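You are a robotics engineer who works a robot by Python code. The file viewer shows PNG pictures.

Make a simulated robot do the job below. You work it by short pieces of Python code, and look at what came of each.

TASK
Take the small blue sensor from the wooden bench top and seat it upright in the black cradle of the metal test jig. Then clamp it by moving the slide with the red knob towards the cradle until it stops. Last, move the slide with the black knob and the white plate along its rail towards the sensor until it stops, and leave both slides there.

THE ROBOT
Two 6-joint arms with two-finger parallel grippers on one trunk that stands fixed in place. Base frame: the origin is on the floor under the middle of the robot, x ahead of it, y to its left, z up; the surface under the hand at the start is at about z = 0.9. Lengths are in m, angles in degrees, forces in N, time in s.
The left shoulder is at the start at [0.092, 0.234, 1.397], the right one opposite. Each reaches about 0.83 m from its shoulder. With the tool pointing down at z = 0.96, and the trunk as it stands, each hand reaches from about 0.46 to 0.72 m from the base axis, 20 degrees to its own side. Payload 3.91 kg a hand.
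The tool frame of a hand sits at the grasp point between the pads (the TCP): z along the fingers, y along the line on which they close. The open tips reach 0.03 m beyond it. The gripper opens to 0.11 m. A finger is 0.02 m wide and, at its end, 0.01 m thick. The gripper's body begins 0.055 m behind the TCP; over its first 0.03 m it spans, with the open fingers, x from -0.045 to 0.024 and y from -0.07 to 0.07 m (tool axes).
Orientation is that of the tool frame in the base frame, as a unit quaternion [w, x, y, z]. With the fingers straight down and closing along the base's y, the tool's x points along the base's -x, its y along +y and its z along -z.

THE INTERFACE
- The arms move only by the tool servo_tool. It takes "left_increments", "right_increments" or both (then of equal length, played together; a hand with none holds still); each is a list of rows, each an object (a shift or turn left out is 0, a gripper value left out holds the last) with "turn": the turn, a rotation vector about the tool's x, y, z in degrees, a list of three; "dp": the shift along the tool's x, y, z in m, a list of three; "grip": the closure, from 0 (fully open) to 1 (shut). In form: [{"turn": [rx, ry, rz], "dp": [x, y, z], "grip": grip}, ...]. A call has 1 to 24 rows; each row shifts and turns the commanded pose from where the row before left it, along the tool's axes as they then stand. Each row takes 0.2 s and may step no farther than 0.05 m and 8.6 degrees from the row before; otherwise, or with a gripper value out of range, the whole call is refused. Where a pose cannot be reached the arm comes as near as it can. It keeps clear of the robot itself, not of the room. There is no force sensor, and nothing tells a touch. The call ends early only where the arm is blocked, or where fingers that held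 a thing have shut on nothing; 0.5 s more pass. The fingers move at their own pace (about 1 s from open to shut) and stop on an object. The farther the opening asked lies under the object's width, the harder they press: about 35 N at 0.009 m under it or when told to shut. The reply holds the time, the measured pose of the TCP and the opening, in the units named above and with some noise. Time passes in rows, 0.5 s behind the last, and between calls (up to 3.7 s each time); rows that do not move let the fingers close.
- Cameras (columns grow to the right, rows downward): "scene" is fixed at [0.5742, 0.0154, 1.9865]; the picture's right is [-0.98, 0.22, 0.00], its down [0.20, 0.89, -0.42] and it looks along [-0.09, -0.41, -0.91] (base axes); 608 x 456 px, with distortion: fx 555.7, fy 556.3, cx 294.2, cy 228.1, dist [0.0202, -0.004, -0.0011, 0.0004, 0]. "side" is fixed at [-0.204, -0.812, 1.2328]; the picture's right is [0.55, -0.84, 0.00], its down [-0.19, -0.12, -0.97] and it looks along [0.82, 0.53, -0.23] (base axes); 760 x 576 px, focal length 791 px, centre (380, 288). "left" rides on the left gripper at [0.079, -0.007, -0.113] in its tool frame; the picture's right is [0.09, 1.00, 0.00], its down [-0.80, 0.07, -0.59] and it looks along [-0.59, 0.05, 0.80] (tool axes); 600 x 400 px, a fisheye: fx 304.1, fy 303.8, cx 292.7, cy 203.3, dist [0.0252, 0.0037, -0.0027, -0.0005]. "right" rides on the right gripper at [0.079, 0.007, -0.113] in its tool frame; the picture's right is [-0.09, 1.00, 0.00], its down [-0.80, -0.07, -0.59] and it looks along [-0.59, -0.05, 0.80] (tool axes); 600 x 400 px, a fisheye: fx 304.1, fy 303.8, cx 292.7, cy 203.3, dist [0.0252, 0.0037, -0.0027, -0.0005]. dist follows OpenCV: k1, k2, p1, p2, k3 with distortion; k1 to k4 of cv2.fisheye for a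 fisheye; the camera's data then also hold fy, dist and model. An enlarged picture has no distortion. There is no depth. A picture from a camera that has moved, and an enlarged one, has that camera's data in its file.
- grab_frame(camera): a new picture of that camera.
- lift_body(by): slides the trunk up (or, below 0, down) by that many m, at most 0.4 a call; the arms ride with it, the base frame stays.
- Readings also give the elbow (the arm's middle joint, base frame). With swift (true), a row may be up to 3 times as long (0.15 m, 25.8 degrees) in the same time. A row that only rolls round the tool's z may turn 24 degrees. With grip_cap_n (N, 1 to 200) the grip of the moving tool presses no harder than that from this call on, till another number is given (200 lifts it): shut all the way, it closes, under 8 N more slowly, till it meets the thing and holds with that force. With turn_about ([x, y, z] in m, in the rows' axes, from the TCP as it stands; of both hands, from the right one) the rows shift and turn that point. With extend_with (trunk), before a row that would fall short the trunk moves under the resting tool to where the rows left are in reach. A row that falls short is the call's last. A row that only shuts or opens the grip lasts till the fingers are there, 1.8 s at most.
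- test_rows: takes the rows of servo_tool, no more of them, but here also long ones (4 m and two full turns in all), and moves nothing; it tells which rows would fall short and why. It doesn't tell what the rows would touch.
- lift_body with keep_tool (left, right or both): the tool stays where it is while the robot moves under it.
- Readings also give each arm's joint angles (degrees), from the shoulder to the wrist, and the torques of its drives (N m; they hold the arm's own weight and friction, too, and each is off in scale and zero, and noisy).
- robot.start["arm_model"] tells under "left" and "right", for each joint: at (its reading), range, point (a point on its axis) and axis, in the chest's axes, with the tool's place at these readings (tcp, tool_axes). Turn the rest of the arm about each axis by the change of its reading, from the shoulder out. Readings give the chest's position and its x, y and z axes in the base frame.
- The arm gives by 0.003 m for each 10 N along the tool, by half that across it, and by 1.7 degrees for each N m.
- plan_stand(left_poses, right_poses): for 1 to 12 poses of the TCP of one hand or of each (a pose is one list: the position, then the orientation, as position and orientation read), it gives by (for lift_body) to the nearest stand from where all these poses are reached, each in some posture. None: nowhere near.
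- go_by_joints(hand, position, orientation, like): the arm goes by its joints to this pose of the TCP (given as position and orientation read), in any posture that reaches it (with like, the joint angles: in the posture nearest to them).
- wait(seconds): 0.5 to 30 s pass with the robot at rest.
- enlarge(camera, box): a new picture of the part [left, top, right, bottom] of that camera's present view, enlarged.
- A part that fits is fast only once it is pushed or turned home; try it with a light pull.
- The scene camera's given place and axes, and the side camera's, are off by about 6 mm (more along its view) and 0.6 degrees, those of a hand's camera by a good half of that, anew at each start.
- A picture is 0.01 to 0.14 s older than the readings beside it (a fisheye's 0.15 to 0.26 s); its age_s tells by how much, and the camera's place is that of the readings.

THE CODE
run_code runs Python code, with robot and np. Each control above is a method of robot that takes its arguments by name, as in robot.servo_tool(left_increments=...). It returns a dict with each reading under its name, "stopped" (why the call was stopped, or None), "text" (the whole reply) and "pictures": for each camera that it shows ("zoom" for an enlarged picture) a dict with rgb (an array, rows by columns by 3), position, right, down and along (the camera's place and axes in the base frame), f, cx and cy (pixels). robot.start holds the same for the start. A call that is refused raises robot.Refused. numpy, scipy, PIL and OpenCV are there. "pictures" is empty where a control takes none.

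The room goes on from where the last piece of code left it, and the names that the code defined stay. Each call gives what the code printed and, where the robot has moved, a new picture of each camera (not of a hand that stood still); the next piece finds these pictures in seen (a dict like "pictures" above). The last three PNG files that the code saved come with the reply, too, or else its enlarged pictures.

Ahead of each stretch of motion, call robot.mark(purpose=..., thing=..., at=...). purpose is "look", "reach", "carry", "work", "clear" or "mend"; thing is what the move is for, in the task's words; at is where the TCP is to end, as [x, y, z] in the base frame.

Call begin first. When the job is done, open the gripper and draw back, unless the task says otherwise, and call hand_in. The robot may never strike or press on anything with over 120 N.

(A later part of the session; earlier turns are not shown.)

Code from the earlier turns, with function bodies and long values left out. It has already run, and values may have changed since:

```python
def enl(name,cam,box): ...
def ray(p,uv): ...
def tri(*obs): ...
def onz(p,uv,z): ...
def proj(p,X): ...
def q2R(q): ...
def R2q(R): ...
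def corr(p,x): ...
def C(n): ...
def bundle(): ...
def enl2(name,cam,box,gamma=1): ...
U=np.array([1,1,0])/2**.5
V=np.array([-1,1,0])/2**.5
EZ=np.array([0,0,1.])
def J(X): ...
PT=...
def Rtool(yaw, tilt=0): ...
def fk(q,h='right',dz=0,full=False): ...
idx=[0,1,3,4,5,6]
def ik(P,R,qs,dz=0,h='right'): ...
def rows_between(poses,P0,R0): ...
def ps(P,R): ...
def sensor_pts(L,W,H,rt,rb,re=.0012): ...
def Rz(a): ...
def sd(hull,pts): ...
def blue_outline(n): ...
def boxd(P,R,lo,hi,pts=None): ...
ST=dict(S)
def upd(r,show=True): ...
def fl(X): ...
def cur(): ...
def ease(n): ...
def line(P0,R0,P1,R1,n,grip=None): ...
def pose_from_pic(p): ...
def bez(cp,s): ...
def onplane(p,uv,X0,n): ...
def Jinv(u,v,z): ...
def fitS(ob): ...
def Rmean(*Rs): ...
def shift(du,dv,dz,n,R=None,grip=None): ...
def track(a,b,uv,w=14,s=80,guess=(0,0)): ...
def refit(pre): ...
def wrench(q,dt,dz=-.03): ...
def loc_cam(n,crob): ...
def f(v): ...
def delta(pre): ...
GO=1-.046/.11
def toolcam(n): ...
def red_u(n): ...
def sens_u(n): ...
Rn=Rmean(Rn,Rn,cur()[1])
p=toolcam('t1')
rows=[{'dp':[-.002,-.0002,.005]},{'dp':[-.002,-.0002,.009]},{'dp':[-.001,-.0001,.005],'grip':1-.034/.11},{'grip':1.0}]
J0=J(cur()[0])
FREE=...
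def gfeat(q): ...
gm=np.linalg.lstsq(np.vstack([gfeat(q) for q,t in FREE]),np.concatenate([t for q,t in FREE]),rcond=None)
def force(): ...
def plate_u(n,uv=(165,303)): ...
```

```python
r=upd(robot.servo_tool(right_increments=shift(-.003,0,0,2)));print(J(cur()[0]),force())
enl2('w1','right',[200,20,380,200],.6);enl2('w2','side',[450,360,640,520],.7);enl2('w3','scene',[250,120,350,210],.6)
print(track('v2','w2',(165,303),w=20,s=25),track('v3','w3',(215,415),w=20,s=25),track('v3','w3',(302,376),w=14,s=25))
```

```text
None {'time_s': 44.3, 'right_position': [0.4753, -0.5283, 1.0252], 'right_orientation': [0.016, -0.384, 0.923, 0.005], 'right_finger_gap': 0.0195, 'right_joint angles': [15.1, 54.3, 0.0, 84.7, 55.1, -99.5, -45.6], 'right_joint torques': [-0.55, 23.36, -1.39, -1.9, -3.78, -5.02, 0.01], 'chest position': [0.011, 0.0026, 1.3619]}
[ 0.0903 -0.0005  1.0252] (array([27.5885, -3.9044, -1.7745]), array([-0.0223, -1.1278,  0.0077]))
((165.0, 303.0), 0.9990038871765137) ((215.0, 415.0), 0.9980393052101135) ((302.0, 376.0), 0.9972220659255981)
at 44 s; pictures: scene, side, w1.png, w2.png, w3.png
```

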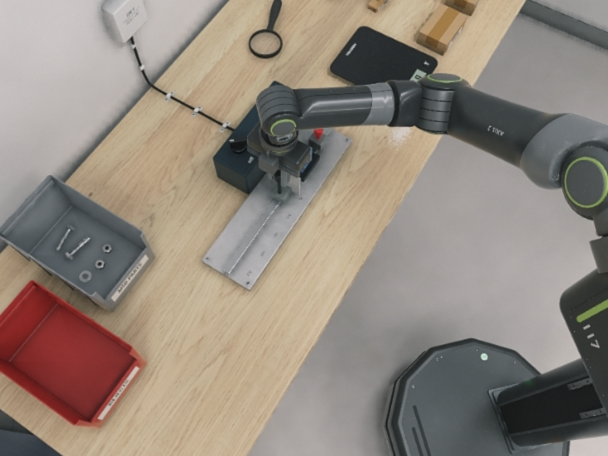

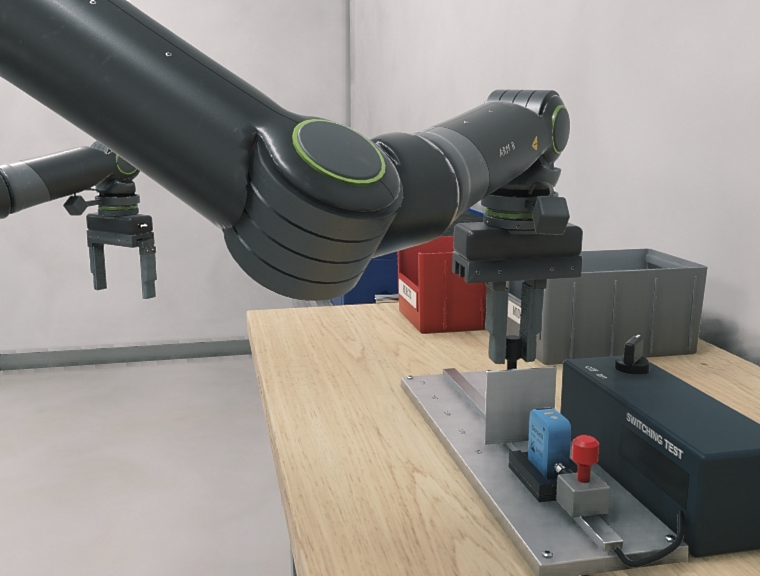

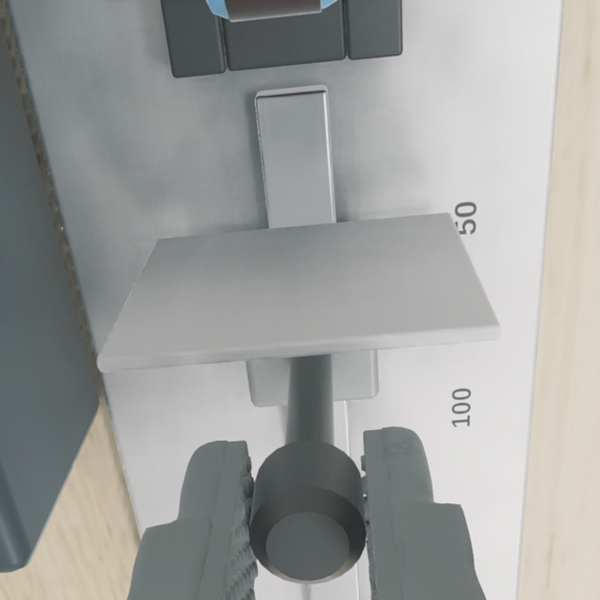

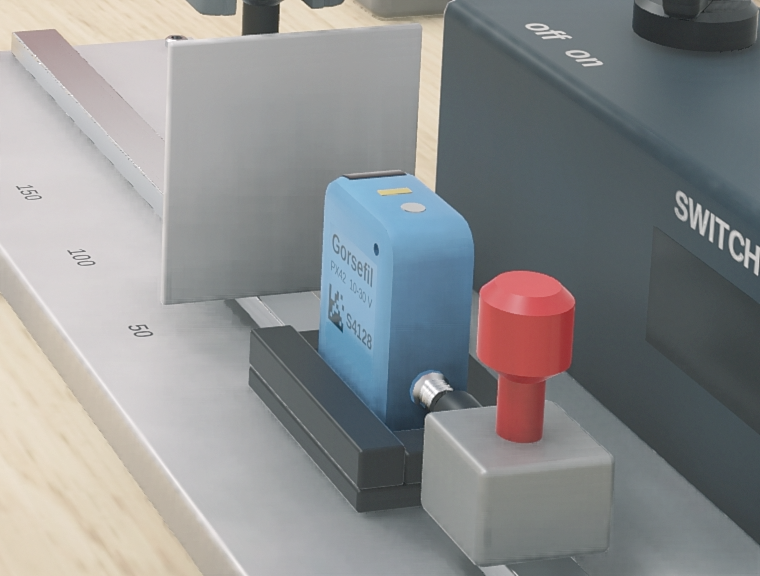

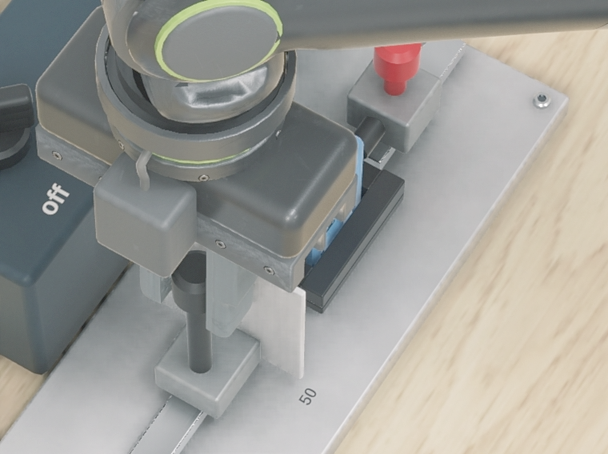

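```python
P=cur()[0];Pe=P+EZ*.105+V*.06-U*.01
robot.mark(purpose='clear',thing='slide with the black knob and the white plate',at=fl(Pe))
r=upd(robot.servo_tool(right_increments=shift(.011,0,0,3)+[{'grip':GO}]));print(J(cur()[0]),force())
path=[(bez([P,P+EZ*.085,Pe],s),Rn,0.0 if s>.1 else None) for s in ease(8)]
rows=rows_between(path,P,Rn)
t=robot.test_rows(right_increments=rows)['text'];print(t)
if t.startswith('every') and ST['right_finger_gap']>.04:r=upd(robot.servo_tool(right_increments=rows))
enl2('x2','side',[450,360,640,520],.7);enl2('x3','scene',[250,120,350,210],.6);enl2('x4','side',[490,390,680,550],.7)
print(track('v2','x2',(165,303),w=20,s=25),track('t2','x4',(338,457),w=20,s=25),track('t2','x4',(269,99),w=20,s=25))
```

```text
None {'time_s': 46.1, 'right_position': [0.4741, -0.5308, 1.0246], 'right_orientation': [0.001, -0.381, 0.925, 0.0], 'right_finger_gap': 0.0464, 'right_joint angles': [16.7, 52.7, 0.0, 83.7, 52.0, -102.1, -45.8], 'right_joint torques': [10.75, 13.76, -1.15, 4.01, 0.21, 0.06, 0.03], 'chest position': [0.0057, -0.0014, 1.3623]}
[ 0.0877 -0.0014  1.0246] (array([ 0.7866, -0.8024, -0.3577]), array([0.1704, 0.2998, 0.0192]))
every row is in reach
None {'time_s': 48.0, 'right_position': [0.4237, -0.4952, 1.1288], 'right_orientation': [0.002, -0.381, 0.925, -0.001], 'right_finger_gap': 0.1094, 'right_joint angles': [11.7, 69.2, 0.0, 105.0, 72.8, -105.7, -27.3], 'right_joint torques': [8.89, 13.93, -1.18, 1.79, 0.16, -0.1, -0.05], 'chest position': [0.0052, -0.0026, 1.3627]}
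((165.0, 303.0), 0.9963362812995911) ((338.0, 457.0), 0.9889799952507019) ((269.0, 99.0), 0.9861176609992981)
at 48 s; pictures: scene, right, side, x2.png, x3.png, x4.png
```

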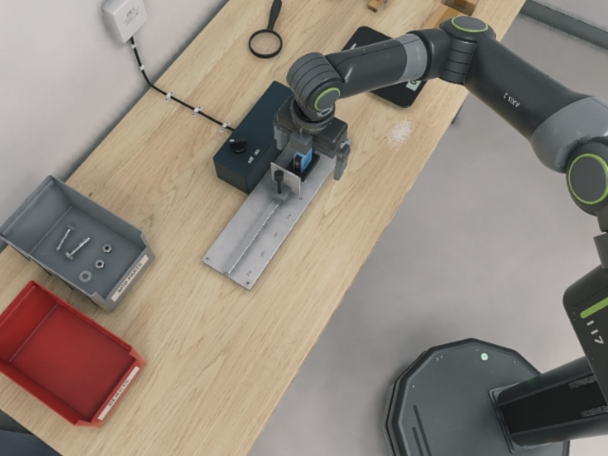

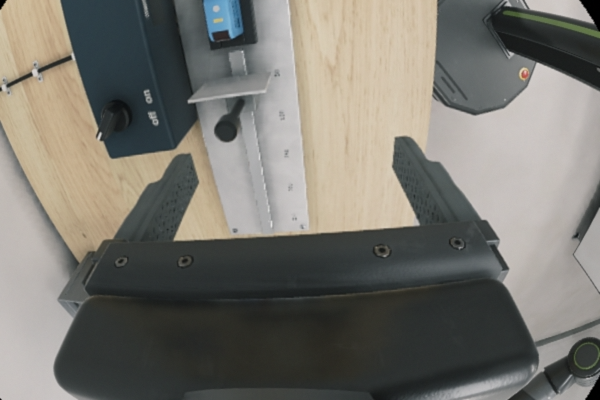

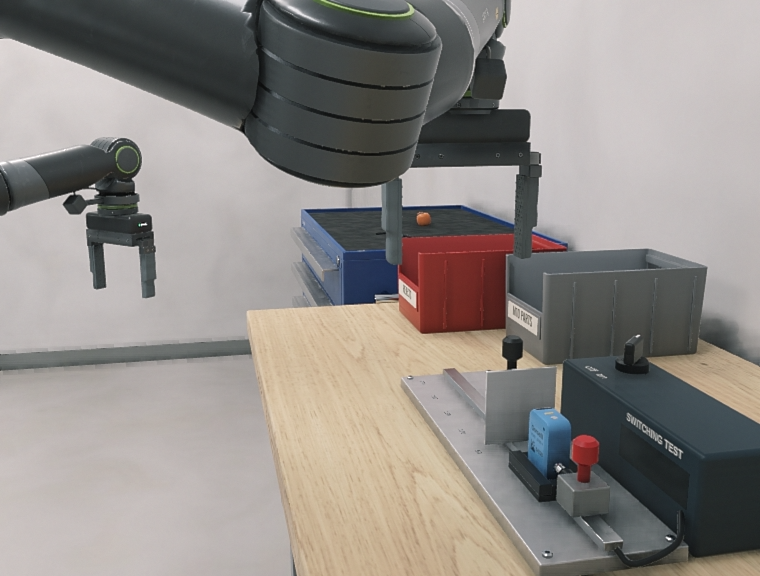

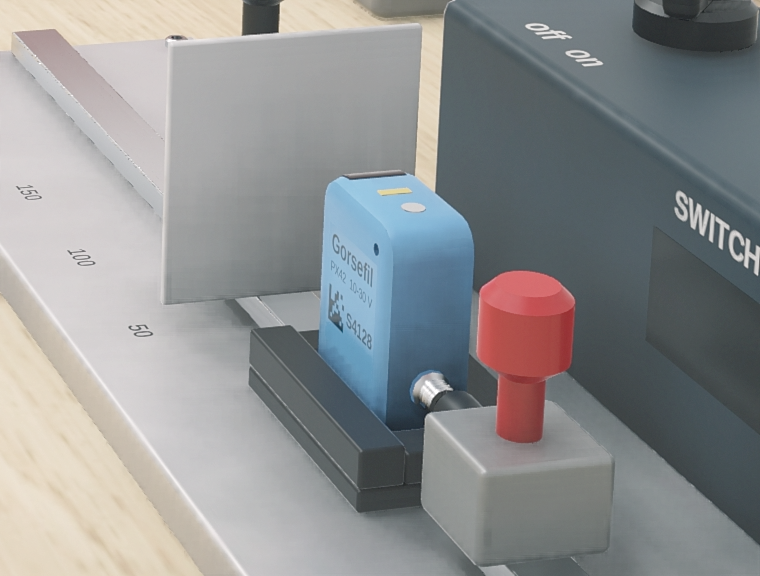

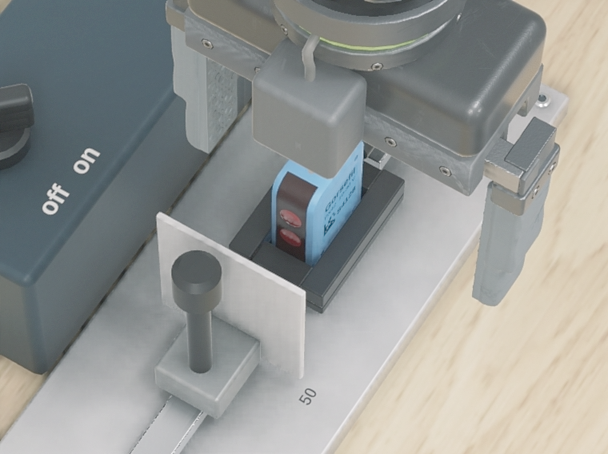

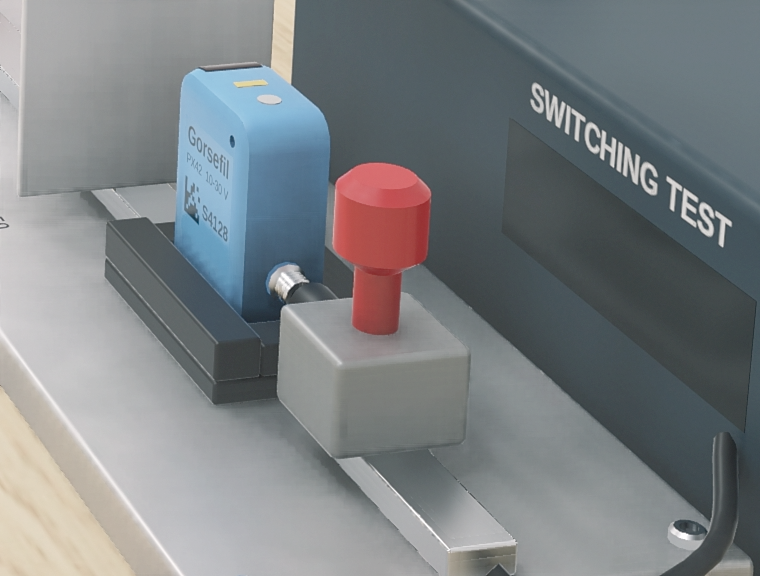

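Request:
hand_in()

```text
Handed in.
```

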